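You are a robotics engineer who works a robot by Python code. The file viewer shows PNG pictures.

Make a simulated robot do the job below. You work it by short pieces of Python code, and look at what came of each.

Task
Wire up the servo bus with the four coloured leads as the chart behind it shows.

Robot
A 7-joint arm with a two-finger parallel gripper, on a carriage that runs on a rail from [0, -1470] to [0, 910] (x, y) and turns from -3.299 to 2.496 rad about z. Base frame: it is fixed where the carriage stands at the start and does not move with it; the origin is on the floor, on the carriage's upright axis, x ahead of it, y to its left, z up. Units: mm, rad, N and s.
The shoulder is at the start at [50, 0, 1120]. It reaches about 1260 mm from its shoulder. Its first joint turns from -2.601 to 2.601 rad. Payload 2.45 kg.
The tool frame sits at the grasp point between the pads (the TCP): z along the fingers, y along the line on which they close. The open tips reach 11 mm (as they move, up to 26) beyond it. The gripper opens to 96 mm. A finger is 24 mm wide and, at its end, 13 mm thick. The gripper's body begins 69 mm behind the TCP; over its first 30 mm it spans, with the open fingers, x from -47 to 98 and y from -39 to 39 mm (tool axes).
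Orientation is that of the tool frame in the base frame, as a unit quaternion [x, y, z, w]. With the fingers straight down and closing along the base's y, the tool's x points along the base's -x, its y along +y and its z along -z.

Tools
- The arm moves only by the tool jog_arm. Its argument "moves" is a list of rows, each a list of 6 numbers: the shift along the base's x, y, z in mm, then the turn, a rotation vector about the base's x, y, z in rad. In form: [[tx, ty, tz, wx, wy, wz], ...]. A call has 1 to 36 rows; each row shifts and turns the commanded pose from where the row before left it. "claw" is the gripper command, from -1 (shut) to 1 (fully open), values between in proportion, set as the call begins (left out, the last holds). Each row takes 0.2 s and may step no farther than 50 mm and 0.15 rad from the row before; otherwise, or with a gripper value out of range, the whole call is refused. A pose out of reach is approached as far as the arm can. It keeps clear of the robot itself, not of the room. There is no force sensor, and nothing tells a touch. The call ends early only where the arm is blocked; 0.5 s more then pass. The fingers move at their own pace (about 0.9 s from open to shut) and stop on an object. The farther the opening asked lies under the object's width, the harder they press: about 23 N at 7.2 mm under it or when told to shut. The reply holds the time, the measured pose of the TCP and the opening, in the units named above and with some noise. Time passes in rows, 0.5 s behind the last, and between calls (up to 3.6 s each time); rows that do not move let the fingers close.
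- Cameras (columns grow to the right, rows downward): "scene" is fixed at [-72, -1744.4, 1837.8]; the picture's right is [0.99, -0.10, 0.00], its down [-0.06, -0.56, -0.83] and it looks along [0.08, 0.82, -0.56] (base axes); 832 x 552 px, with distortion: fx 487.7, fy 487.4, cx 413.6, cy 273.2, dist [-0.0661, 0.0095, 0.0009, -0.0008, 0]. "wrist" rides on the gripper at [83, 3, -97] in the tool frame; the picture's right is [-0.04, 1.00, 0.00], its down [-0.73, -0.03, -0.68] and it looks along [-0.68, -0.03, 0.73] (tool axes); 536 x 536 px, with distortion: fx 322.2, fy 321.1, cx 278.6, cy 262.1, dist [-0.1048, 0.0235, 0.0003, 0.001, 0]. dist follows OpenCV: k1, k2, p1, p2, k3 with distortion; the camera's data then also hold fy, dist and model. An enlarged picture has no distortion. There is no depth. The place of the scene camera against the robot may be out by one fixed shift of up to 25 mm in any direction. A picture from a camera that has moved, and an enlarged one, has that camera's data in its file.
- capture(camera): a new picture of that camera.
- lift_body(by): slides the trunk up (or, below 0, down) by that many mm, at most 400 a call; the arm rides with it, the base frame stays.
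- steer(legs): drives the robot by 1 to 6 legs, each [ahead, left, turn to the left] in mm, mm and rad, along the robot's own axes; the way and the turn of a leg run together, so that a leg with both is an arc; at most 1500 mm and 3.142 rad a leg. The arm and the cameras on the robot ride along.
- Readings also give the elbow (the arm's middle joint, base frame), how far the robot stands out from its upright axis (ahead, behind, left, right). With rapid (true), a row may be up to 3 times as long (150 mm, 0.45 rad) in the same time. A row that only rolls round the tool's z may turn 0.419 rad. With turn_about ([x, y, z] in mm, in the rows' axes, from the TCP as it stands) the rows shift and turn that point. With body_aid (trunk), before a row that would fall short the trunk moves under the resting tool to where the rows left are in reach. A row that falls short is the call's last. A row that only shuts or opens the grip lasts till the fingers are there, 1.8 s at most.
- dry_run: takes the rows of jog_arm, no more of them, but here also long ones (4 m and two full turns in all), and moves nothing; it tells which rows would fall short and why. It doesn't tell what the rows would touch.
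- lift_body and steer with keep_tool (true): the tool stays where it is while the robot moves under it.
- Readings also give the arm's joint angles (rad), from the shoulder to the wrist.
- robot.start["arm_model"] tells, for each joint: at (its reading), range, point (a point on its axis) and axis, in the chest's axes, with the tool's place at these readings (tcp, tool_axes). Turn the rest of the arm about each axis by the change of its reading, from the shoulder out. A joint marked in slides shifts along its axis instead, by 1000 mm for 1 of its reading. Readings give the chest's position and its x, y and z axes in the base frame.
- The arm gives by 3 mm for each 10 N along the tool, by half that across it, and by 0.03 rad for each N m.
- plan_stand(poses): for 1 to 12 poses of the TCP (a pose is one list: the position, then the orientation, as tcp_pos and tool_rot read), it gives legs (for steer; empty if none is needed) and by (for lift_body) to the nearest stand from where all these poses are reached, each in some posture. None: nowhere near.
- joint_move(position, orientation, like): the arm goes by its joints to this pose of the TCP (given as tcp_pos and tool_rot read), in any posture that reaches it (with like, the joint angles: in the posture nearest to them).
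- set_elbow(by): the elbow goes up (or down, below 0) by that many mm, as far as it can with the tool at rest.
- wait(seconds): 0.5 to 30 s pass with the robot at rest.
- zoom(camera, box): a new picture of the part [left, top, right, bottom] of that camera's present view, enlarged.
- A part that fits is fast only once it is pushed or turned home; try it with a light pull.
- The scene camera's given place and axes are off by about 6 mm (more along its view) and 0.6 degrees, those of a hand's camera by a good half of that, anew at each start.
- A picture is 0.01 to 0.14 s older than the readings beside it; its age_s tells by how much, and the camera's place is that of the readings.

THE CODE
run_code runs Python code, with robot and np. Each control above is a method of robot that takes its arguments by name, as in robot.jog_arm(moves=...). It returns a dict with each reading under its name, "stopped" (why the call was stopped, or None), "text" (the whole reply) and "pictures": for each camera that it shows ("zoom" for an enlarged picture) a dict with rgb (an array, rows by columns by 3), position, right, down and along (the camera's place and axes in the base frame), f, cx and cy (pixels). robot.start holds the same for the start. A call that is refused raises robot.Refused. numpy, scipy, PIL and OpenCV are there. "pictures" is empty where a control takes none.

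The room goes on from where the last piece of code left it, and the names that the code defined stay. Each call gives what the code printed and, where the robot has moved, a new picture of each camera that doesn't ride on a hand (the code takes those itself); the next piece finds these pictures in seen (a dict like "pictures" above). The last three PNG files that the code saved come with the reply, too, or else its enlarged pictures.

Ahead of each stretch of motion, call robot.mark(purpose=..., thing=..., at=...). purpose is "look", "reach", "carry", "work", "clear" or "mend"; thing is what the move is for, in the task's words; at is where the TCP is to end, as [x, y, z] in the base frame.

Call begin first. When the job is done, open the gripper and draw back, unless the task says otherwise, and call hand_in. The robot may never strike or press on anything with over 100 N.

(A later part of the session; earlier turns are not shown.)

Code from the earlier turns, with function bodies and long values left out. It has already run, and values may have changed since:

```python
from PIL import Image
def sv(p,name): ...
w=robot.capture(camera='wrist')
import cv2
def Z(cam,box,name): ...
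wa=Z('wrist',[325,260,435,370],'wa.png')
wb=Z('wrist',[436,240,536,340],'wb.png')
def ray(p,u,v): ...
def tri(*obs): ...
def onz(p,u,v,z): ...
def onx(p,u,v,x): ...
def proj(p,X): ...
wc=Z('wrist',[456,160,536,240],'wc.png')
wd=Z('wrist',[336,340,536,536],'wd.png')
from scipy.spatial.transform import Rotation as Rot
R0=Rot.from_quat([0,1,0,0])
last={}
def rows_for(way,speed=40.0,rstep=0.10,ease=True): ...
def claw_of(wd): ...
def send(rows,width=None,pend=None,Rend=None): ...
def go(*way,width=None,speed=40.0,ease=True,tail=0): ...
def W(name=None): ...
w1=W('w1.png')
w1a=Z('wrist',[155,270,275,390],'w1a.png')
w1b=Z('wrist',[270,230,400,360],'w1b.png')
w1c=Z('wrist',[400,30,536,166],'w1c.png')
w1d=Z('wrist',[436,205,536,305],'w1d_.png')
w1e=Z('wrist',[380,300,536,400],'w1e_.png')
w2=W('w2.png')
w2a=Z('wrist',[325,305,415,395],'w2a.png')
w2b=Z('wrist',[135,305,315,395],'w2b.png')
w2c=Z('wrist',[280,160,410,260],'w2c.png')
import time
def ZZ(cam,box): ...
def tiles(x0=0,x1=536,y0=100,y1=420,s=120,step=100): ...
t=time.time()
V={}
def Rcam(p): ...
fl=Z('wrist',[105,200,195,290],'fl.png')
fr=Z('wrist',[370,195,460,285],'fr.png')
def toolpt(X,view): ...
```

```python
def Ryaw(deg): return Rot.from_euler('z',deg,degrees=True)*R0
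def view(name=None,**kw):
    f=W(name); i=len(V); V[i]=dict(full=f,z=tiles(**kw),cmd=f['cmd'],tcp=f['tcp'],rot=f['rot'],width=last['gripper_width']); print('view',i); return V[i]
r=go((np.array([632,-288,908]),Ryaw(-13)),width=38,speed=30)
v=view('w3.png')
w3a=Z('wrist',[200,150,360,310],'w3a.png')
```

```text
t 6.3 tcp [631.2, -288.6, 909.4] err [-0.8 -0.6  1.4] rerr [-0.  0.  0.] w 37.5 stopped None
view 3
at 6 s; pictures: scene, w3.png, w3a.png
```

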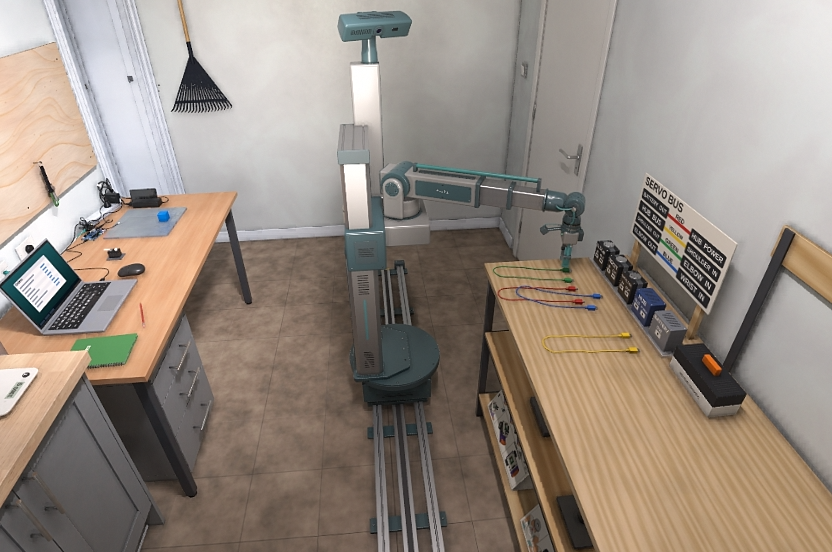

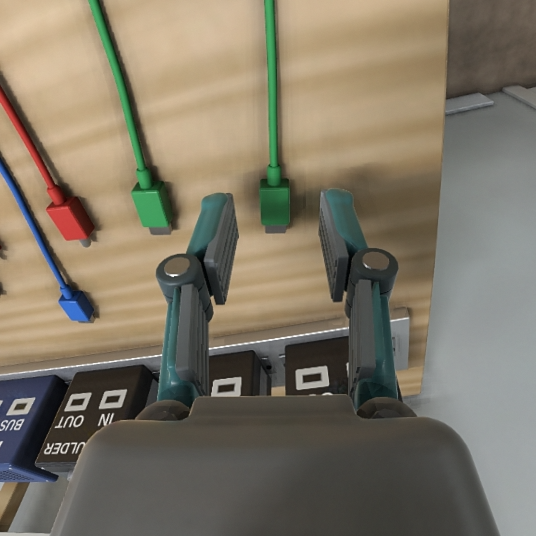

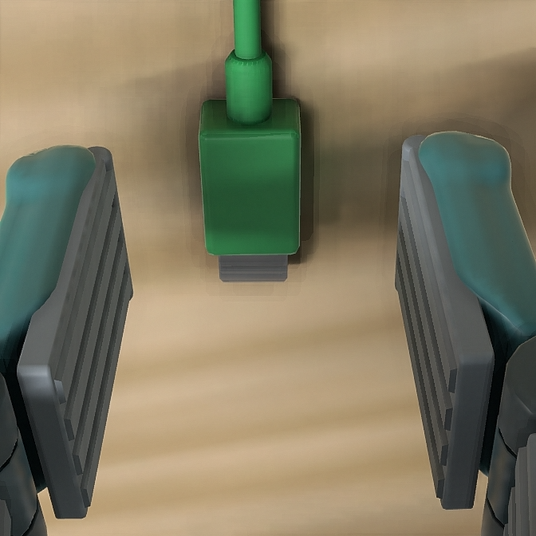

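```python
from scipy.optimize import least_squares
from scipy import ndimage as ndi
CAMT=np.array([83.,3.,-97.])
# nominal camera rotation in the tool frame: mean over views
def Rmount_nom():
    return Rot.concatenate([V[i]['cmd'][1].inv()*Rcam(V[i]['full']) for i in V]).mean()
RM=Rmount_nom()
for i in V:
    v=V[i]; v['C']=np.array(v['full']['position'],float); v['Rc']=Rcam(v['full'])
    print(i, v['cmd'][1].inv().apply(v['C']-v['cmd'][0]), v['cmd'][1].inv().apply(v['C']-v['tcp']), (v['Rc']*(v['cmd'][1]*RM).inv()).as_rotvec()*1e3)
def ncoord(v,X):
    Y=v['Rc'].inv().apply(np.asarray(X,float).reshape(-1,3)-v['C']); return Y[:,:2]/Y[:,2:]
def samp_n(v,n):
    out=np.zeros((len(n),3),np.float32); best=np.zeros(len(n))
    for z in v['z']:
        u=z['cx']+z['f']*n[:,0]; w_=z['cy']+z['f']*n[:,1]; H,Wd=z['rgb'].shape[:2]
        mg=np.minimum(np.minimum(u,Wd-1-u),np.minimum(w_,H-1-w_))
        sc=np.where(mg>1,z['f']+np.minimum(mg,100),0); m=sc>best
        if m.any():
            for c in range(3): out[m,c]=ndi.map_coordinates(z['rgb'][:,:,c].astype(np.float32),[w_[m],u[m]],order=1)
            best[m]=sc[m]
    return out,best>0
def rect(v,O,A,B,na,nb):
    a,b=np.meshgrid(np.arange(na),np.arange(nb)); X=np.array(O)+a[...,None]*np.array(A)+b[...,None]*np.array(B)
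    c,m=samp_n(v,ncoord(v,X)); return c.reshape(nb,na,3),m.reshape(nb,na)
ims=[rect(V[i],[770,-230,950],[0,-.3,0],[0,0,-.3],1800,320)[0] for i in V]
Image.fromarray(np.vstack(ims).astype(np.uint8)).save('a.png')
ims=[rect(V[i],[760,-220,845],[0,-.5,0],[-.5,0,0],1100,420)[0] for i in (2,3)]
Image.fromarray(np.vstack(ims).astype(np.uint8)).save('b.png')
```

```text
0 [ 83.4   3.4 -97. ] [ 84.2   2.8 -97.5] [ 0.33 -1.88 -0.69]
1 [ 80.4   4.4 -97. ] [ 82.2   4.1 -97.5] [-1.13  2.19 -0.36]
2 [ 82.7   4.7 -95.4] [ 81.9   4.8 -95.9] [ 0.06  0.46 -1.8 ]
3 [ 82.67   4.21 -97.5 ] [ 82.02   4.98 -96.1 ] [ 0.55 -0.91  2.86]
at 6 s; pictures: a.png, b.png
```

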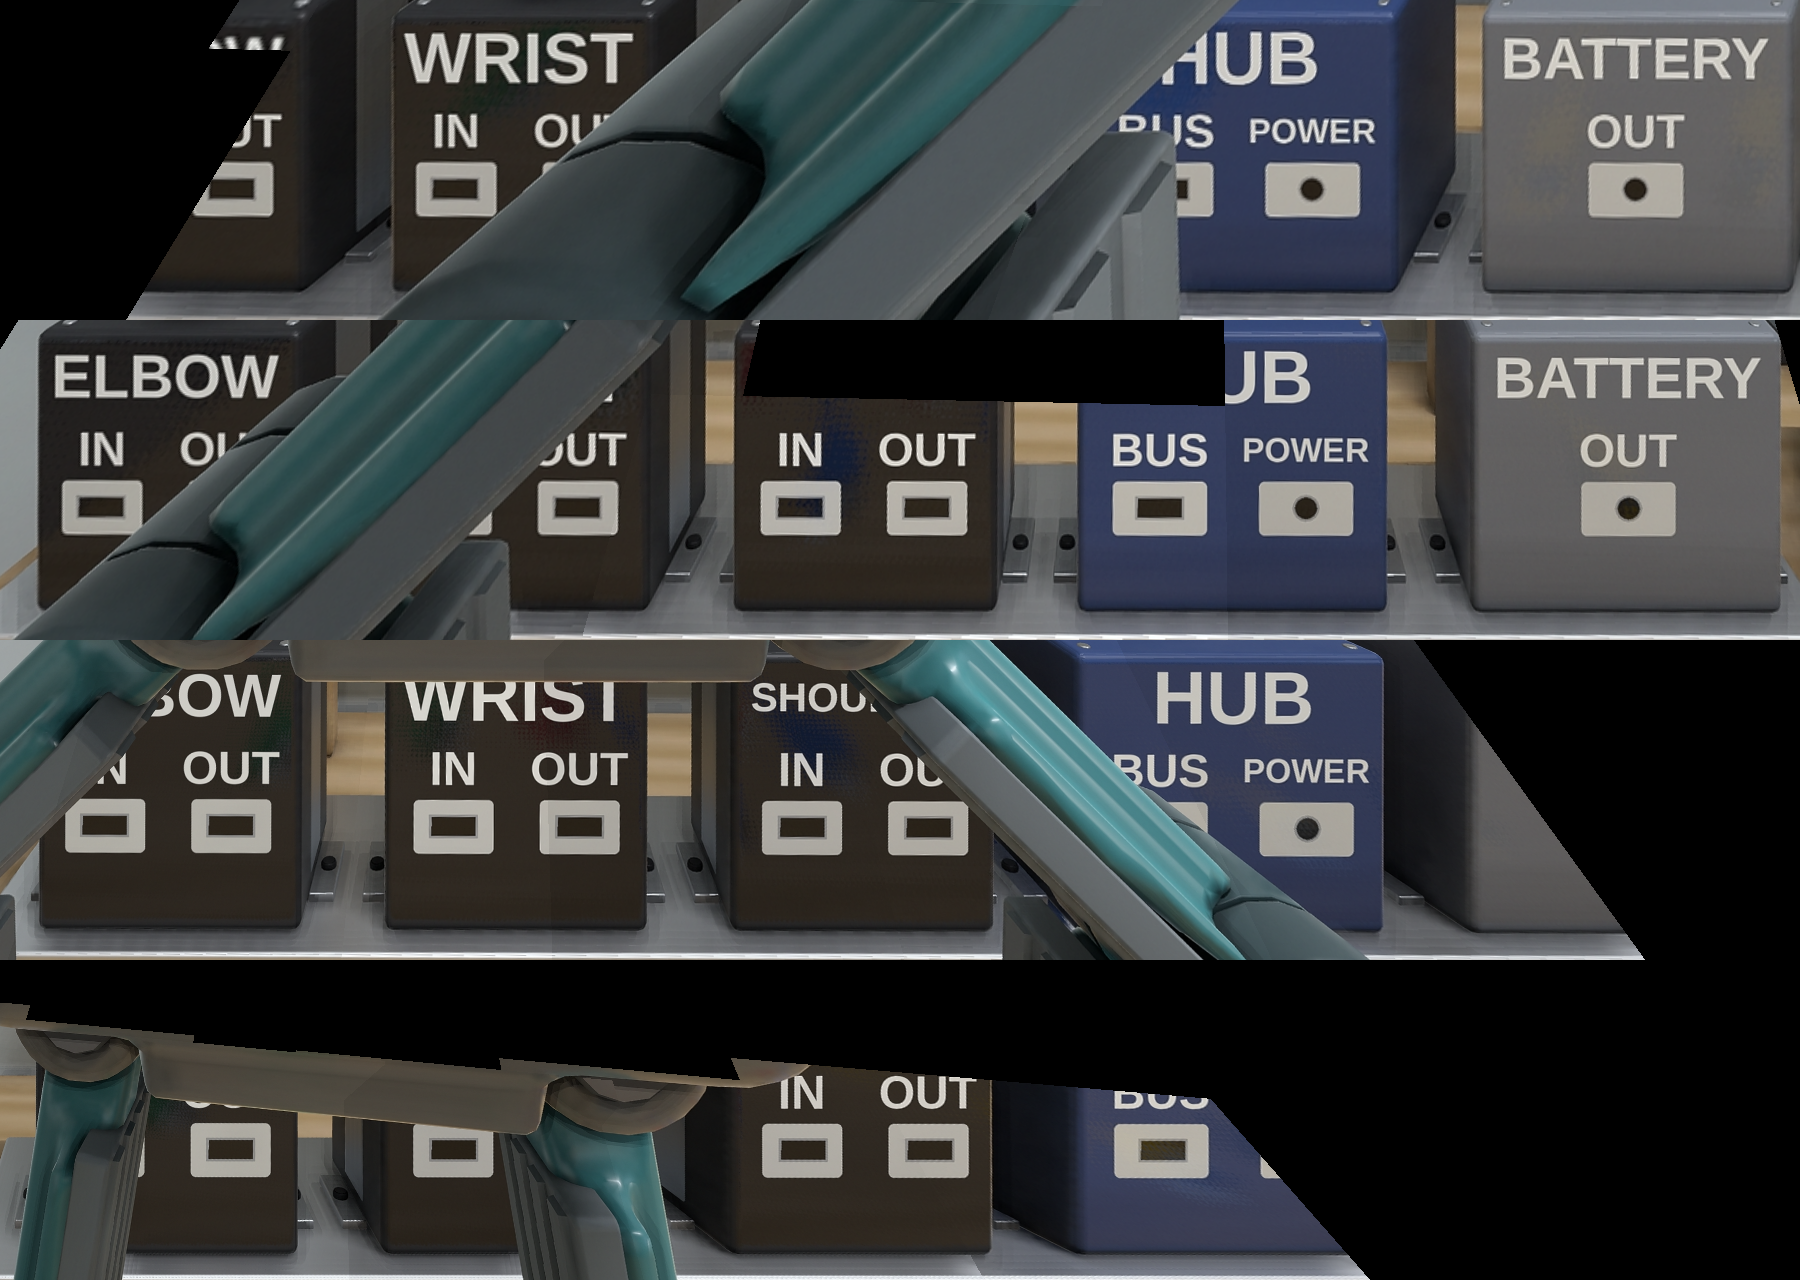

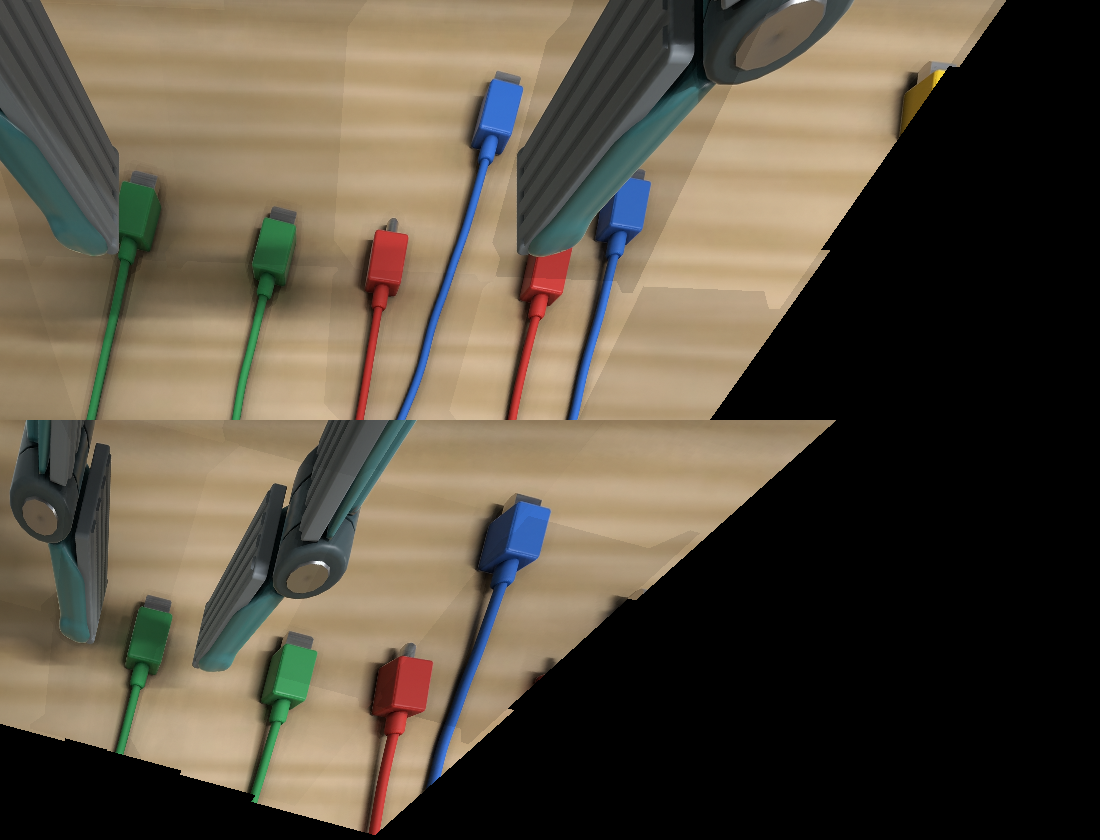

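```python
a=Z('wrist',[230,155,320,245],'a.png'); b=Z('wrist',[35,175,125,265],'b.png'); c=Z('wrist',[40,260,130,350],'c.png')
d=ZZ('wrist',[110,160,200,250]); e=ZZ('wrist',[267,335,357,425]); f=ZZ('wrist',[50,360,140,450]); g=ZZ('wrist',[0,360,90,450])
V[3]['z']+=[a,b,c,d,e,f,g]
```

```text
at 6 s; pictures: a.png, b.png, c.png
```

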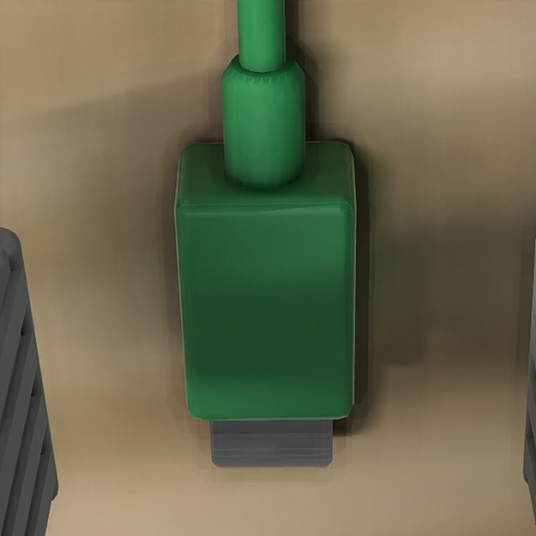

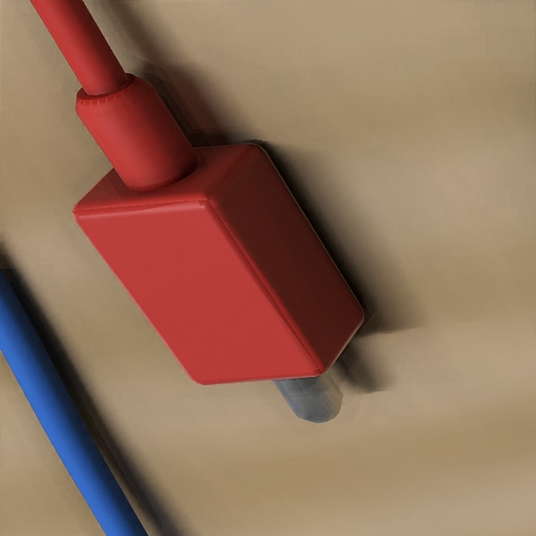

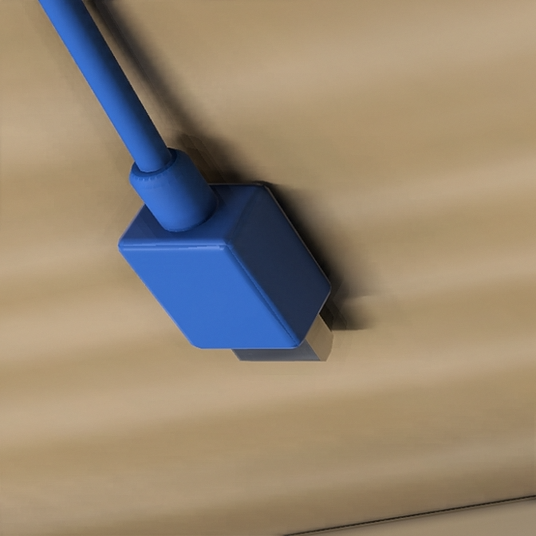

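```python
from scipy.spatial import ConvexHull
def sph(n=60):
    i=np.arange(n)+.5; ph=np.arccos(1-2*i/n); th=np.pi*(1+5**.5)*i
    return np.stack([np.cos(th)*np.sin(ph),np.sin(th)*np.sin(ph),np.cos(ph)],1)
SG=np.array([[a,b,c] for a in(-1,1) for b in(-1,1) for c in(-1,1)],float)
# a shape = (vertices, rounding radius); support function in normalised image coordinates
def support(C,Rc,verts,r,nrm):
    Y=Rc.inv().apply(verts-C); P=Y[:,:2]/Y[:,2:]
    h=nrm@P.T
    if r: h=h+r*np.sqrt(1+h*h)/Y[:,2][None,:]
    return h.max(1)
def cls(c,kind):
    R,G,B=c[...,0],c[...,1],c[...,2]; S=R+G+B+12
    if kind=='g': return (G-R)/S-0.08
    if kind=='r': return (R-G)/S-0.24
    if kind=='b': return (B-R)/S-0.10
    if kind=='y': return (G-B)/S-0.24
    if kind=='plate': return (np.minimum(R,G)-135)/400
    if kind=='tip': return 0.05-np.abs(R-B)/S-np.abs(G-B)/S*0.5
def find_edges(v,verts,r,kind,search=3.0,step=1.0,keep=None):
    Y=v['Rc'].inv().apply(verts-v['C'])
    if Y[:,2].min()<20: return None
    P=Y[:,:2]/Y[:,2:]; D=Y[:,2].mean()
    if np.abs(P).max()>1.1: return None
    h=ConvexHull(P).vertices; M=[];N=[];Q=[]
    for a,b in zip(h,np.roll(h,-1)):
        e=P[b]-P[a]; l=np.linalg.norm(e)*D
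        if l<1.5: continue
        n=np.array([e[1],-e[0]])/np.linalg.norm(e); k=max(2,int(l/step))
        mg=min(0.3,0.8/l)
        for t in np.linspace(mg,1-mg,k):
            X3=verts[a]+t*(verts[b]-verts[a])
            if keep is not None and not keep(X3): continue
            m=P[a]+t*e; m=m+n*r*np.sqrt(1+(n@m)**2)/D
            M.append(m);N.append(n)
    if not M: return None
    M=np.array(M);N=np.array(N); ds=0.04; s=np.arange(-search-0.8,search+0.8,ds)
    pts=M[:,None,:]+N[:,None,:]*(s/D)[None,:,None]
    c,ok=samp_n(v,pts.reshape(-1,2)); c=c.reshape(len(M),len(s),3); ok=ok.reshape(len(M),len(s))
    sc=cls(c,kind); om=[];on=[]; g=int(0.55/ds)
    for i in range(len(M)):
        cand=[j for j in range(g+2,len(s)-g-2) if sc[i,j]>0>=sc[i,j+1] and ok[i,j-g:j+g+1].all() and (sc[i,j-g:j]>0).all() and (sc[i,j+1:j+g]<=0).all()]
        if not cand: continue
        j=min(cand,key=lambda j:abs(s[j]))
        ci,co=c[i,j-g:j-g+5].mean(0),c[i,j+g-4:j+g+1].mean(0); dd=co-ci
        if np.linalg.norm(dd)<14: continue
        if kind=='plate' and (co[0]>135): continue
        t=(c[i,j-g:j+g+1]-ci)@dd/(dd@dd); k=np.where((t[:-1]<.5)&(t[1:]>=.5))[0]
        if len(k)==0: continue
        k=k[np.argmin(abs(k-g))]; se=s[j-g+k]+ds*(.5-t[k])/(t[k+1]-t[k])
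        om.append(M[i]+N[i]*se/D); on.append(N[i])
    if len(om)<4: return None
    return np.array(om),np.array(on)
G=dict(x0=770.,psi=0.,zs=893.5,ph=16.,pw1=24.,pw2=28.,L=24.,Wd=16.,H=14.,rr=1.0,zp=851.)
SY=dict(elin=-260.7,elout=-298.9,wrin=-366.,wrout=-403.9,shin=-470.5,shout=-508.5,bus=-578.,pow=-622.,bat=-719.)
for k in SY: G['y_'+k]=SY[k]
def sock(k,G=G):
    y=G['y_'+k]; return np.array([G['x0']-np.tan(G['psi'])*(y+490),y,G['zs']])
def plate_v(k,G=G):
    pw=G['pw2'] if k in('bus','pow','bat') else G['pw1']; c=sock(k,G); t=np.array([-np.sin(G['psi']),np.cos(G['psi']),0])
    return np.array([c+a*t*pw/2+np.array([0,0,b*G['ph']/2]) for a,b in((-1,-1),(1,-1),(1,1),(-1,1))])
def body_v(c,R,G=G): return c+R.apply(SG*(np.array([G['L'],G['Wd'],G['H']])/2-G['rr']))
def plug_pose(name,G=G): return np.array([G[name+'_x'],G[name+'_y'],G['zp']]),Rot.from_euler('z',G[name+'_a'])
for n,(x,y,a) in dict(gf=(647,-290,-13),gn=(630,-357,-13),rf=(622,-411,-7),bf=(692,-462,-14),rn=(618,-487,-9),bn=(648,-526,-13),yf=(698,-673,-5),yn=(691,-741,-5)).items():
    G[n+'_x'],G[n+'_y'],G[n+'_a']=float(x),float(y),np.radians(a)
OBS=[]
def collect(views,plugs,search):
    out=[]
    for i in views:
        v=V[i]
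        for k in SY:
            e=find_edges(v,plate_v(k),0,'plate',search,keep=None)
            if e is not None and len(e[0])>=12: out.append((i,'s',k,*e))
        for n in plugs:
            c,R=plug_pose(n)
            def keep(X,c=c,R=R):
                q=R.inv().apply(X-c); return not(q[0]<-G['L']/2+2 and q[2]<0 and abs(q[1])<9 and abs(q[1])<G['Wd']/2-G['rr']-0.3)
            e=find_edges(v,body_v(c,R),G['rr'],n[0],search,keep=keep)
            if e is not None and len(e[0])>=12: out.append((i,'p',n,*e))
    return out
MT=dict(r=np.zeros(3),t=np.zeros(3))
def prior_pose(v):
    p,R=v['cmd']; Cr=np.array(v['full']['position']); Rr=Rcam(v['full'])
    Rt=Rot.concatenate([R,R,Rr*RM.inv()]).mean()
    pt=(p+v['tcp']+Cr-Rt.apply(CAMT))/3
    return pt,Rt
def BA(obs,free,views,mount=True,sp=0.5,sr=0.0012,verbose=True):
    pri={i:prior_pose(V[i]) for i in views}
    x0=np.concatenate([[G[k] for k in free],MT['r']*1e3,MT['t']]+[V[i].get('d',np.zeros(6)) for i in views]); nf=len(free)
    def unpack(x):
        g=dict(G); g.update(zip(free,x[:nf])); mr=x[nf:nf+3]/1e3; mt=x[nf+3:nf+6]; ps={}
        if not mount: mr,mt=MT['r'],MT['t']
        for j,i in enumerate(views):
            d=x[nf+6+6*j:nf+12+6*j]; pt,Rt=pri[i]; Rt=Rot.from_rotvec(d[3:]/1e3)*Rt
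            ps[i]=(pt+d[:3]+Rt.apply(CAMT+mt),Rt*Rot.from_rotvec(mr)*RM,pt+d[:3],Rt)
        return g,mr,mt,ps
    def res(x,split=False):
        g,mr,mt,ps=unpack(x); out=[]
        for i,t,k,m,n in obs:
            if i not in ps: continue
            C,Rc=ps[i][:2]
            if t=='s': vs,r=plate_v(k,g),0
            else: vs,r=body_v(*plug_pose(k,g),g),g['rr']
            e=((m*n).sum(1)-support(C,Rc,vs,r,n))
            if split: out.append((i,k,len(e),np.median(abs(e))*np.linalg.norm(vs.mean(0)-C))); continue
            e=e/(0.0006 if t=='s' else 0.0009); e=np.sign(e)*np.sqrt(np.log1p(e*e))
            out.append(e*0.6)
        if split: return out
        out+= [x[nf:nf+3]/5,x[nf+3:nf+6]/2]
        for j,i in enumerate(views):
            d=x[nf+6+6*j:nf+12+6*j]; out+=[d[:3]/sp,d[3:]/(sr*1e3)]
        out.append(np.array([(x[j]-x0[j])/(20 if not(k.endswith('_a') or k=='psi') else .3) for j,k in enumerate(free)]))
        return np.concatenate(out)
    s=least_squares(res,x0,x_scale='jac',max_nfev=40)
    g,mr,mt,ps=unpack(s.x); G.update(g); MT['r']=mr;MT['t']=mt
    for j,i in enumerate(views):
        V[i]['d']=s.x[nf+6+6*j:nf+12+6*j]; V[i]['C'],V[i]['Rc'],V[i]['P'],V[i]['Rt']=ps[i]
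    if verbose:
        sd=np.sqrt(np.diag(np.linalg.inv(s.jac.T@s.jac)))
        print(' '.join(f'{k}={G[k]:.3f}({sd[j]:.2f})' for j,k in enumerate(free)))
        print('mount',mr*1e3,mt,sd[nf:nf+6])
        for i in views: print(i,V[i]['d'])
        print([(i,k,n,round(e,2)) for i,k,n,e in res(s.x,True)])
    return s
ALLP=['gf','gn','rf','bf','rn','bn','yf','yn']
pk=lambda ns:[n+s for n in ns for s in('_x','_y','_a')]
base=['x0','psi','zs']+['y_'+k for k in SY]
t=time.time()
obs=collect([0,1,2,3],ALLP,3.5); BA(obs,base+['zp']+pk(ALLP),[0,1,2,3],verbose=False)
obs=collect([0,1,2,3],ALLP,2.0); BA(obs,base+['zp','L','Wd','H','ph','pw1','pw2']+pk(ALLP),[0,1,2,3],verbose=False)
obs=collect([0,1,2,3],ALLP,1.0); s=BA(obs,base+['zp','L','Wd','H','rr','ph','pw1','pw2']+pk(ALLP),[0,1,2,3]); print(time.time()-t)
```

```text
x0=769.371(1.62) psi=-0.002(0.00) zs=893.560(2.05) y_elin=-261.022(1.64) y_elout=-299.036(1.62) y_wrin=-366.040(1.60) y_wrout=-404.031(1.59) y_shin=-470.990(1.58) y_shout=-508.964(1.57) y_bus=-578.931(1.56) y_pow=-622.866(1.56) y_bat=-719.787(1.55) zp=855.084(2.03) L=23.542(0.22) Wd=15.434(0.13) H=11.586(0.28) rr=1.010(0.32) ph=16.233(0.03) pw1=24.086(0.05) pw2=28.318(0.07) gf_x=642.484(1.69) gf_y=-291.819(1.64) gf_a=-0.275(0.01) gn_x=625.720(1.67) gn_y=-357.711(1.62) gn_a=-0.244(0.00) rf_x=620.415(1.66) rf_y=-411.104(1.61) rf_a=-0.150(0.01) bf_x=690.370(1.65) bf_y=-464.028(1.59) bf_a=-0.260(0.01) rn_x=615.870(1.66) rn_y=-487.234(1.60) rn_a=-0.192(0.01) bn_x=645.481(1.65) bn_y=-524.196(1.59) bn_a=-0.195(0.01) yf_x=695.329(1.66) yf_y=-673.451(1.56) yf_a=-0.098(0.01) yn_x=687.329(1.68) yn_y=-740.801(1.58) yn_a=-0.088(0.03)
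mount [ 0.89 -0.65  1.08] [0.88 1.26 0.04] [0.67 1.26 1.43 1.69 1.65 1.98]
0 [ 0.17  0.33  0.24  1.24 -0.44 -0.03]
1 [-0.13 -0.72 -0.11 -0.92  0.22 -1.02]
2 [-0.4   0.15 -0.65 -1.36  1.16 -0.84]
3 [ 0.39  0.26  0.54  0.46 -1.07  1.63]
[(0, 'elout', 54, np.float64(0.07)), (0, 'wrin', 75, np.float64(0.04)), (0, 'bus', 36, np.float64(0.1)), (0, 'pow', 84, np.float64(0.05)), (0, 'bat', 82, np.float64(0.06)), (0, 'gn', 59, np.float64(0.07)), (0, 'rf', 65, np.float64(0.08)), (0, 'rn', 62, np.float64(0.12)), (0, 'yf', 53, np.float64(0.24)), (0, 'yn', 43, np.float64(0.26)), (1, 'elin', 74, np.float64(0.04)), (1, 'wrout', 76, np.float64(0.05)), (1, 'shin', 75, np.float64(0.03)), (1, 'shout', 75, np.float64(0.03)), (1, 'bus', 82, np.float64(0.03)), (1, 'pow', 83, np.float64(0.03)), (1, 'bat', 83, np.float64(0.01)), (1, 'gf', 66, np.float64(0.08)), (1, 'gn', 65, np.float64(0.05)), (1, 'bf', 58, np.float64(0.1)), (1, 'rn', 59, np.float64(0.15)), (1, 'bn', 56, np.float64(0.06)), (1, 'yf', 46, np.float64(0.13)), (1, 'yn', 41, np.float64(0.15)), (2, 'elin', 70, np.float64(0.02)), (2, 'elout', 75, np.float64(0.03)), (2, 'wrin', 75, np.float64(0.02)), (2, 'wrout', 75, np.float64(0.02)), (2, 'shin', 75, np.float64(0.02)), (2, 'shout', 76, np.float64(0.02)), (2, 'bus', 22, np.float64(0.02)), (2, 'pow', 85, np.float64(0.02)), (2, 'gf', 47, np.float64(0.08)), (2, 'gn', 57, np.float64(0.14)), (2, 'rf', 59, np.float64(0.14)), (2, 'bf', 54, np.float64(0.06)), (2, 'rn', 30, np.float64(0.17)), (2, 'bn', 46, np.float64(0.08)), (2, 'yf', 29, np.float64(0.1)), (3, 'elout', 77, np.float64(0.01)), (3, 'wrin', 60, np.float64(0.04)), (3, 'shin', 75, np.float64(0.01)), (3, 'shout', 75, np.float64(0.01)), (3, 'bus', 79, np.float64(0.02)), (3, 'pow', 16, np.float64(0.03)), (3, 'gf', 53, np.float64(0.09)),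 (3, 'gn', 60, np.float64(0.03)), (3, 'rf', 50, np.float64(0.05)), (3, 'bf', 60, np.float64(0.06))]
67.25777840614319
at 6 s; pictures: none, as the robot has not moved
```

```python
def pz(v,z,X):
    n=ncoord(v,X); return np.stack([z['cx']+z['f']*n[:,0],z['cy']+z['f']*n[:,1]],1)
def draw_box(im,P,col):
    for a in range(8):
        for b in range(a+1,8):
            if (SG[a]!=SG[b]).sum()==1: cv2.line(im,tuple(np.round(P[a]*8).astype(int)),tuple(np.round(P[b]*8).astype(int)),col,1,cv2.LINE_AA,3)
def nray(v,z,u,w_):
    d=v['Rc'].apply([(u-z['cx'])/z['f'],(w_-z['cy'])/z['f'],1]); return v['C'],d/np.linalg.norm(d)
ims=[]
for z,n in ((a,'gf'),(b,'rf'),(c,'bf')):
    im=z['rgb'].copy(); cc,R=plug_pose(n)
    draw_box(im,pz(V[3],z,cc+R.apply(SG*np.array([G['L'],G['Wd'],G['H']])/2)),(255,255,255))
    draw_box(im,pz(V[3],z,cc+R.apply(np.array([G['L']/2+4.5,0,0])+SG*np.array([9,12,4.5])/2)),(255,0,255))
    ims.append(im)
Image.fromarray(np.hstack(ims)).save('a.png')
# finger tips in tool frame
def RMc(): return Rot.from_rotvec(MT['r'])*RM
def toolproj(z,X,dt=None):
    Y=RMc().inv().apply(np.atleast_2d(X)-(CAMT+(MT['t'] if dt is None else dt))); return np.stack([z['cx']+z['f']*Y[:,0]/Y[:,2],z['cy']+z['f']*Y[:,1]/Y[:,2]],1)
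def rs(x):
    hw=x[3]
    return np.concatenate([toolproj(fl,[[hw,-48,11],[-hw,-48,11]],x[:3]).ravel()-[314,102,407,358],toolproj(fr,[[hw,48,11],[-hw,48,11]],x[:3]).ravel()-[162,87,97,352]])
q=least_squares(rs,[0,0,0,12]); print(q.x,q.fun)
im=w3a['rgb'].copy()
for zt in (22,24,26):
    print(zt,toolproj(w3a,[[12,-18.9,zt],[-12,-18.9,zt],[12,18.9,zt],[-12,18.9,zt]],q.x[:3]).ravel())
```

```text
Traceback (most recent call last):
  File "code21", line 12, in <module>
    im=z['rgb'].copy(); cc,R=plug_pose(n)
       ~^^^^^^^
TypeError: 'int' object is not subscriptable
at 6 s; pictures: none, as the robot has not moved
```

```python
za,zb,zc=V[3]['z'][-7:-4]
ims=[]
for z,n in ((za,'gf'),(zb,'rf'),(zc,'bf')):
    im=z['rgb'].copy(); cc,R=plug_pose(n)
    draw_box(im,pz(V[3],z,cc+R.apply(SG*np.array([G['L'],G['Wd'],G['H']])/2)),(255,255,255))
    draw_box(im,pz(V[3],z,cc+R.apply(np.array([G['L']/2+4.5,0,0])+SG*np.array([9,12,4.5])/2)),(255,0,255))
    ims.append(im)
Image.fromarray(np.hstack(ims)).save('a.png')
def RMc(): return Rot.from_rotvec(MT['r'])*RM
def toolproj(z,X,dt=None):
    Y=RMc().inv().apply(np.atleast_2d(X)-(CAMT+(MT['t'] if dt is None else dt))); return np.stack([z['cx']+z['f']*Y[:,0]/Y[:,2],z['cy']+z['f']*Y[:,1]/Y[:,2]],1)
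def rs(x):
    hw=x[3]
    return np.concatenate([toolproj(fl,[[hw,-48,11],[-hw,-48,11]],x[:3]).ravel()-[314,102,407,358],toolproj(fr,[[hw,48,11],[-hw,48,11]],x[:3]).ravel()-[162,87,97,352]])
q=least_squares(rs,[0,0,0,12]); print(q.x,q.fun)
for zt in (22,24,26):
    print(zt,toolproj(w3a,[[12,-18.9,zt],[-12,-18.9,zt],[12,18.9,zt],[-12,18.9,zt]],q.x[:3]).ravel())
```

```text
[-0.04  1.15  1.84 12.23] [ 0.28  0.5  -0.3  -0.1   0.94 -0.34 -1.08 -0.07]
22 [107.38 165.72 131.03 311.67 404.88 155.5  396.4  303.64]
24 [109.1  157.45 132.33 302.88 403.38 147.27 395.14 294.86]
26 [110.77 149.35 133.61 294.25 401.91 139.22 393.91 286.25]
at 6 s; pictures: a.png
```

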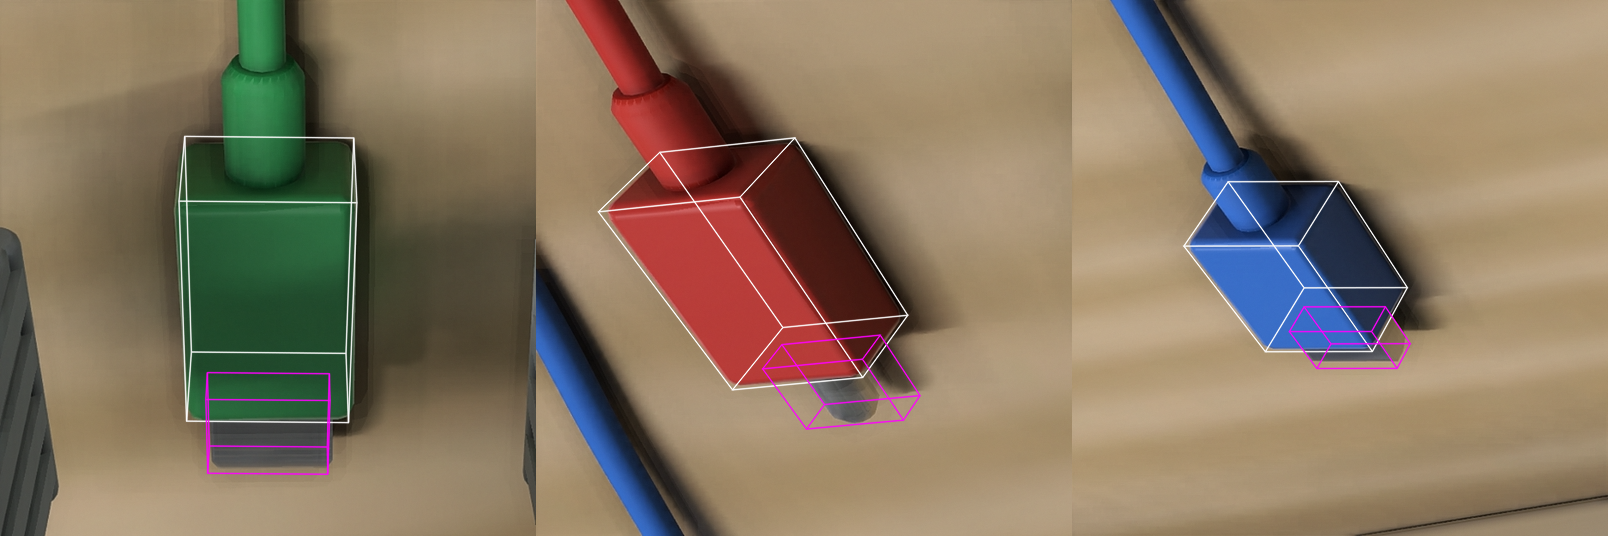

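```python
MT['t']=q.x[:3].copy()
def find_edges(v,verts,r,kind,search=3.0,step=1.0,keep=None,gap=0.55):
    Y=v['Rc'].inv().apply(verts-v['C'])
    if Y[:,2].min()<20: return None
    P=Y[:,:2]/Y[:,2:]; D=Y[:,2].mean()
    if np.abs(P).max()>1.1: return None
    h=ConvexHull(P).vertices; M=[];N=[]
    for a,b in zip(h,np.roll(h,-1)):
        e=P[b]-P[a]; l=np.linalg.norm(e)*D
        if l<1.5: continue
        n=np.array([e[1],-e[0]])/np.linalg.norm(e); k=max(2,int(l/step))
        mg=min(0.3,(0.3 if r else 1.2)/l)
        for t in np.linspace(mg,1-mg,k):
            X3=verts[a]+t*(verts[b]-verts[a])
            if keep is not None and not keep(X3): continue
            m=P[a]+t*e; m=m+n*r*np.sqrt(1+(n@m)**2)/D
            M.append(m);N.append(n)
    if not M: return None
    M=np.array(M);N=np.array(N); ds=0.04; s=np.arange(-search-0.8,search+0.8,ds)
    pts=M[:,None,:]+N[:,None,:]*(s/D)[None,:,None]
    c,ok=samp_n(v,pts.reshape(-1,2)); c=c.reshape(len(M),len(s),3); ok=ok.reshape(len(M),len(s))
    sc=cls(c,kind); om=[];on=[]; g=int(gap/ds)
    for i in range(len(M)):
        js=np.where((sc[i,:-1]>0)&(sc[i,1:]<=0))[0]
        cand=[j for j in js if g+2<=j<len(s)-g-2 and ok[i,j-g:j+g+1].all() and (sc[i,j-g:j]>0).all() and (sc[i,j+1:j+g]<=0).all()]
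        if not cand: continue
        j=min(cand,key=lambda j:abs(s[j])); w_=c[i,j-g:j+g+1]
        if kind=='plate':
            f=w_[:,:2].mean(1)
        elif kind=='g': f=w_[:,1]-w_[:,0]-0.03*w_.sum(1)
        elif kind=='r': f=w_[:,0]-w_[:,1]-0.1*w_.sum(1)
        elif kind=='b': f=w_[:,2]-w_[:,0]
        elif kind=='y': f=w_[:,1]-w_[:,2]-0.1*w_.sum(1)
        else: f=sc[i,j-g:j+g+1]*300
        fi,fo=f[:5].mean(),f[-5:].mean()
        if fi-fo<10: continue
        t=(fi-f)/(fi-fo); k=np.where((t[:-1]<.5)&(t[1:]>=.5))[0]
        if len(k)==0: continue
        k=k[np.argmin(abs(k-g))]; se=s[j-g+k]+ds*(.5-t[k])/(t[k+1]-t[k])
        om.append(M[i]+N[i]*se/D); on.append(N[i])
    if len(om)<4: return None
    return np.array(om),np.array(on)
def collect(views,plugs,search,socks=True):
    out=[]
    for i in views:
        v=V[i]
        for k in (SY if socks else []):
            e=find_edges(v,plate_v(k),0,'plate',search,step=2.0)
            if e is not None and len(e[0])>=8: out.append((i,'s',k,*e))
        for n in plugs:
            c,R=plug_pose(n)
            def keep(X,c=c,R=R):
                q=R.inv().apply(X-c); return not(q[0]<-G['L']/2+2 and abs(q[1])<G['Wd']/2-G['rr']-0.5 and abs(q[2])<G['H']/2)
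            e=find_edges(v,body_v(c,R),G['rr'],n[0],search,step=1.5,keep=None)
            if e is not None and len(e[0])>=12: out.append((i,'p',n,*e))
    return out
def BA(obs,free,views,mount=True,sp=0.5,sr=0.0012,verbose=True,scale=1.0):
    pri={i:prior_pose(V[i]) for i in views}
    x0=np.concatenate([[G[k] for k in free],MT['r']*1e3]+[V[i].get('d',np.zeros(6)) for i in views]); nf=len(free)
    def unpack(x):
        g=dict(G); g.update(zip(free,x[:nf])); mr=x[nf:nf+3]/1e3; mt=MT['t']; ps={}
        if not mount: mr=MT['r']
        Rm=Rot.from_rotvec(mr)*RM
        for j,i in enumerate(views):
            d=x[nf+3+6*j:nf+9+6*j]; pt,Rt=pri[i]; Rt=Rot.from_rotvec(d[3:]/1e3)*Rt; Rc=Rt*Rm
            ps[i]=(pt+d[:3]+Rt.apply(CAMT+mt),Rc,pt+d[:3],Rt,Rc.as_matrix())
        return g,mr,mt,ps
    def res(x,split=False):
        g,mr,mt,ps=unpack(x); out=[]; cache={}
        for i,t,k,m,n in obs:
            if i not in ps: continue
            C,M=ps[i][0],ps[i][4]
            if k not in cache: cache[k]=(plate_v(k,g),0) if t=='s' else (body_v(*plug_pose(k,g),g),g['rr'])
            vs,r=cache[k]
            Y=(vs-C)@M; h=n@(Y[:,:2]/Y[:,2:]).T
            if r: h=h+r*np.sqrt(1+h*h)/Y[:,2][None,:]
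            e=(m*n).sum(1)-h.max(1)
            if split: out.append((i,k,len(e),float(np.median(abs(e))*np.linalg.norm(vs.mean(0)-C)))); continue
            e=e/((0.0005 if t=='s' else 0.0012)*scale); e=e/(1+e*e/4)**.25
            out.append(e*0.7)
        if split: return out
        out+= [x[nf:nf+3]/5]
        for j,i in enumerate(views):
            d=x[nf+3+6*j:nf+9+6*j]; out+=[d[:3]/sp,d[3:]/(sr*1e3)]
        out.append(np.array([(x[j]-x0[j])/(20 if not(k.endswith('_a') or k=='psi') else .3) for j,k in enumerate(free)]))
        return np.concatenate(out)
    s=least_squares(res,x0,x_scale='jac',max_nfev=30,diff_step=None)
    g,mr,mt,ps=unpack(s.x); G.update(g); MT['r']=mr
    for j,i in enumerate(views):
        V[i]['d']=s.x[nf+3+6*j:nf+9+6*j]; V[i]['C'],V[i]['Rc'],V[i]['P'],V[i]['Rt']=ps[i][:4]
    if verbose:
        sd=np.sqrt(np.diag(np.linalg.pinv(s.jac.T@s.jac)))
        print(' '.join(f'{k}={G[k]:.3f}({sd[j]:.2f})' for j,k in enumerate(free)))
        if mount: print('mount',mr*1e3,sd[nf:nf+3])
        for j,i in enumerate(views): print(i,'d',V[i]['d'],'P-cmd',V[i]['P']-V[i]['cmd'][0],'rot',(V[i]['Rt']*V[i]['cmd'][1].inv()).as_rotvec()*1e3,'sd',sd[nf+3+6*j:nf+9+6*j])
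        print([(i,k,n,round(e,2)) for i,k,n,e in res(s.x,True)])
    return s
G['gf_a']=np.radians(-14.3)
GB=['gf','gn','bf','bn','rf','rn','yf','yn']
obs=collect([0,1,2,3],GB,1.5)
for k in ('zs','zp'): G[k]-=1.8
s=BA(obs,base+['zp','L','Wd','H','rr','ph','pw1','pw2']+pk(ALLP),[0,1,2,3])
ims=[]
for z,n in ((za,'gf'),(zb,'rf'),(zc,'bf')):
    im=z['rgb'].copy(); cc,R=plug_pose(n)
    draw_box(im,pz(V[3],z,cc+R.apply(SG*np.array([G['L'],G['Wd'],G['H']])/2)),(255,255,255))
    for i,t,k,m,nn in obs:
        if i==3 and k==n:
            for mm in m: cv2.circle(im,(int(round(z['cx']+z['f']*mm[0])),int(round(z['cy']+z['f']*mm[1]))),1,(255,255,0),-1)
    ims.append(im)
Image.fromarray(np.hstack(ims)).save('a.png')
```

```text
x0=770.077(0.53) psi=-0.002(0.00) zs=891.758(0.56) y_elin=-261.386(0.56) y_elout=-299.347(0.54) y_wrin=-366.317(0.52) y_wrout=-404.306(0.52) y_shin=-471.237(0.51) y_shout=-509.194(0.52) y_bus=-579.153(0.53) y_pow=-623.086(0.54) y_bat=-719.960(0.56) zp=853.395(0.48) L=23.250(0.20) Wd=15.127(0.16) H=11.178(0.30) rr=0.621(0.33) ph=16.217(0.03) pw1=24.079(0.05) pw2=28.303(0.07) gf_x=643.277(0.47) gf_y=-292.227(0.43) gf_a=-0.269(0.01) gn_x=626.431(0.44) gn_y=-357.995(0.39) gn_a=-0.254(0.01) rf_x=621.156(0.44) rf_y=-411.457(0.38) rf_a=-0.157(0.01) bf_x=691.023(0.52) bf_y=-464.332(0.43) bf_a=-0.255(0.01) rn_x=616.511(0.47) rn_y=-487.494(0.37) rn_a=-0.202(0.01) bn_x=646.142(0.51) bn_y=-524.434(0.40) bn_a=-0.183(0.01) yf_x=695.970(0.68) yf_y=-673.678(0.49) yf_a=-0.098(0.02) yn_x=687.952(0.77) yn_y=-740.969(0.57) yn_a=-0.088(0.03)
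mount [ 1.08 -0.39  1.27] [0.68 1.34 1.39]
0 d [ 0.18  0.35  0.2   1.4  -0.58  0.13] P-cmd [0.33 0.68 0.05] rot [ 1.51 -1.21 -0.1 ] sd [0.46 0.46 0.44 0.73 0.87 0.79]
1 d [-0.14 -0.72 -0.13 -0.87  0.14 -0.97] P-cmd [ 1.3  -0.17 -0.31] rot [-1.25  0.87 -1.09] sd [0.33 0.33 0.32 0.68 0.83 0.72]
2 d [-0.42  0.08 -0.58 -1.41  1.51 -0.87] P-cmd [-0.6   0.59 -1.29] rot [-1.39  1.67 -1.48] sd [0.31 0.3  0.31 0.66 0.84 0.68]
3 d [ 0.38  0.3   0.51  0.51 -1.31  1.6 ] P-cmd [0.33 0.5  1.15] rot [ 0.69 -1.61  2.56] sd [0.38 0.38 0.34 0.72 0.86 0.74]
[(0, 'elout', 29, 0.08), (0, 'wrin', 39, 0.06), (0, 'bus', 18, 0.09), (0, 'pow', 42, 0.04), (0, 'bat', 40, 0.05), (0, 'gn', 42, 0.09), (0, 'rf', 47, 0.07), (0, 'rn', 48, 0.1), (0, 'yf', 41, 0.33), (0, 'yn', 30, 0.3), (1, 'elin', 38, 0.05), (1, 'wrout', 38, 0.07), (1, 'shin', 37, 0.03), (1, 'shout', 37, 0.03), (1, 'bus', 40, 0.03), (1, 'pow', 41, 0.02), (1, 'bat', 41, 0.01), (1, 'gf', 48, 0.07), (1, 'gn', 47, 0.06), (1, 'bf', 42, 0.11), (1, 'bn', 42, 0.04), (1, 'rn', 43, 0.09), (1, 'yf', 37, 0.22), (1, 'yn', 33, 0.24), (2, 'elin', 35, 0.03), (2, 'elout', 37, 0.02), (2, 'wrin', 37, 0.03), (2, 'wrout', 37, 0.03), (2, 'shin', 37, 0.02), (2, 'shout', 37, 0.02), (2, 'bus', 11, 0.03), (2, 'pow', 43, 0.03), (2, 'gf', 38, 0.08), (2, 'gn', 41, 0.08), (2, 'bf', 40, 0.06), (2, 'bn', 34, 0.07), (2, 'rf', 41, 0.1), (2, 'rn', 22, 0.11), (2, 'yf', 18, 0.09), (3, 'elout', 37, 0.02), (3, 'wrin', 31, 0.03), (3, 'shin', 36, 0.02), (3, 'shout', 38, 0.02), (3, 'bus', 40, 0.03), (3, 'pow', 8, 0.02), (3, 'gf', 41, 0.09), (3, 'gn', 43, 0.09), (3, 'bf', 44, 0.06), (3, 'rf', 35, 0.05)]
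at 6 s; pictures: a.png
```

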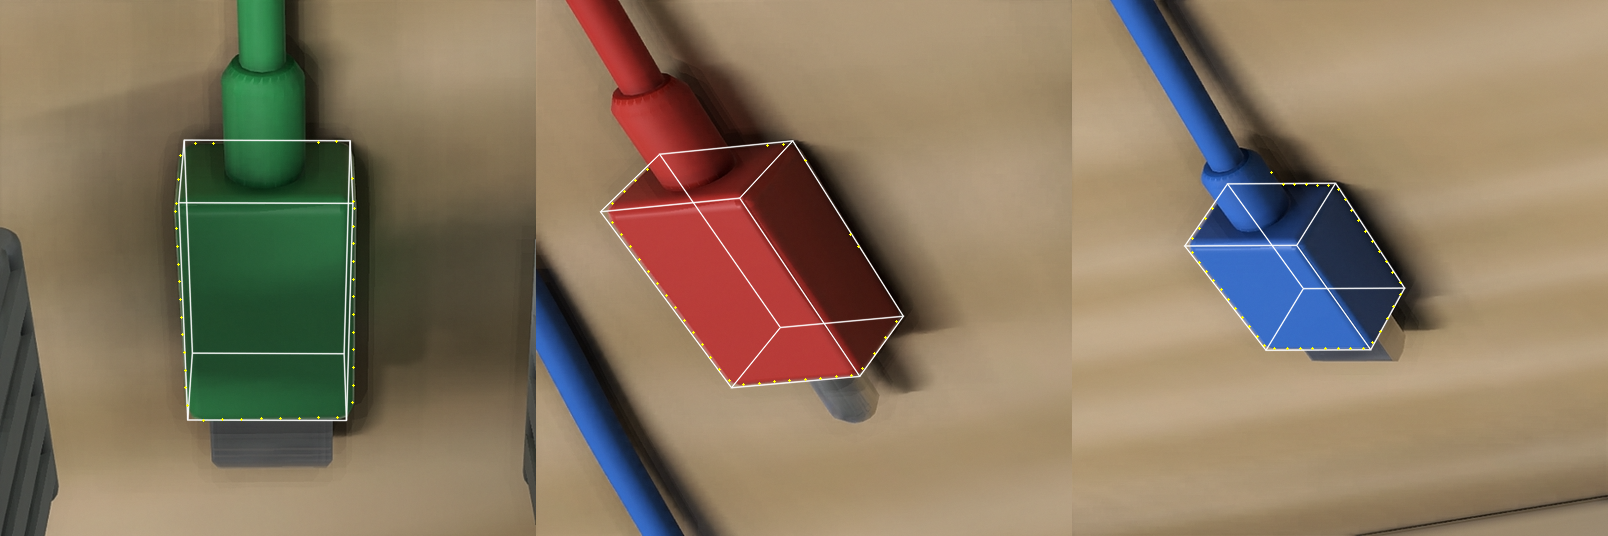

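```python
def enh(im,box,k=3,g=0.55):
    c=im[box[1]:box[3],box[0]:box[2]].astype(np.float32)/255
    c=(c**g*255).astype(np.uint8); return cv2.resize(c,None,fx=k,fy=k,interpolation=cv2.INTER_CUBIC)
zd=V[3]['z'][-4]
Image.fromarray(np.hstack([enh(za['rgb'],[150,120,400,490],2.5),enh(zd['rgb'],[110,120,400,490],2.5)])).save('a.png')
```

```text
at 6 s; pictures: a.png
```

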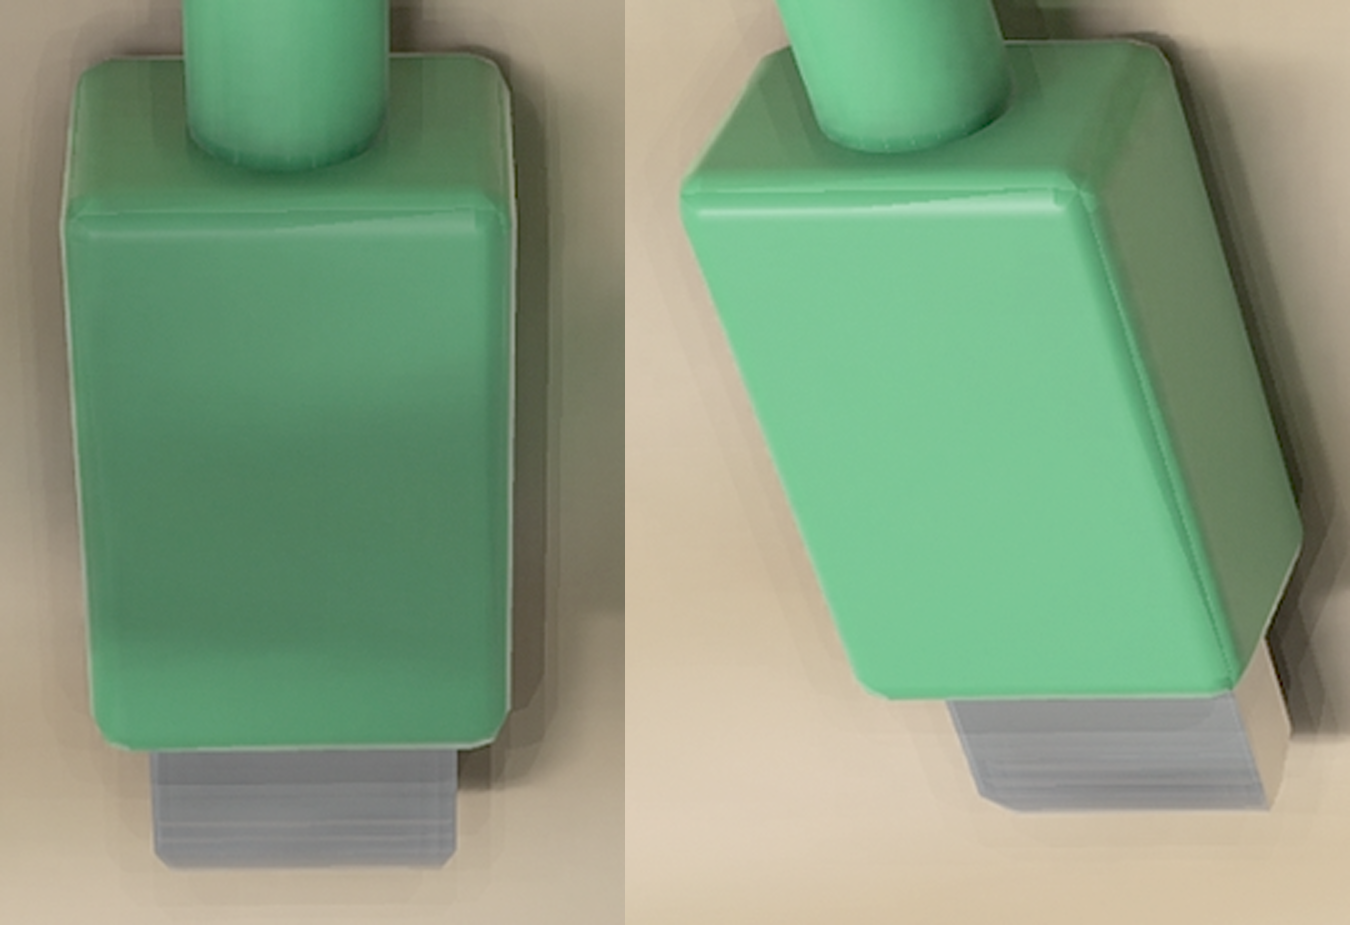

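```python
def grasp_pose(n,back=5.5,z=875.0,yaw=None):
    a=G[n+'_a'] if yaw is None else np.radians(yaw)
    return np.array([G[n+'_x']-back*np.cos(a),G[n+'_y']-back*np.sin(a),z]),Ryaw(np.degrees(a))
gp=grasp_pose('gf',yaw=-14.8); print(gp[0])
robot.mark(purpose='reach',thing='green lead, far plug',at=[float(x) for x in gp[0]])
r=go((gp[0]+[0,0,10],gp[1]),gp,width=30,speed=14)
v=view('w4.png',x0=0,x1=420,y0=120,y1=440)
a4=Z('wrist',[220,160,330,270],'a4.png'); v['z'].append(a4)
s4=Z('scene',[530,235,620,295],'s4.png')
```

```text
[ 637.96 -290.82  875.  ]
t 7.6 tcp [637.1, -288.8, 877.9] err [-0.9  2.   2.9] rerr [-0.  0. -0.] w 29.6 stopped None
view 4
at 8 s; pictures: scene, w4.png, a4.png, s4.png
```

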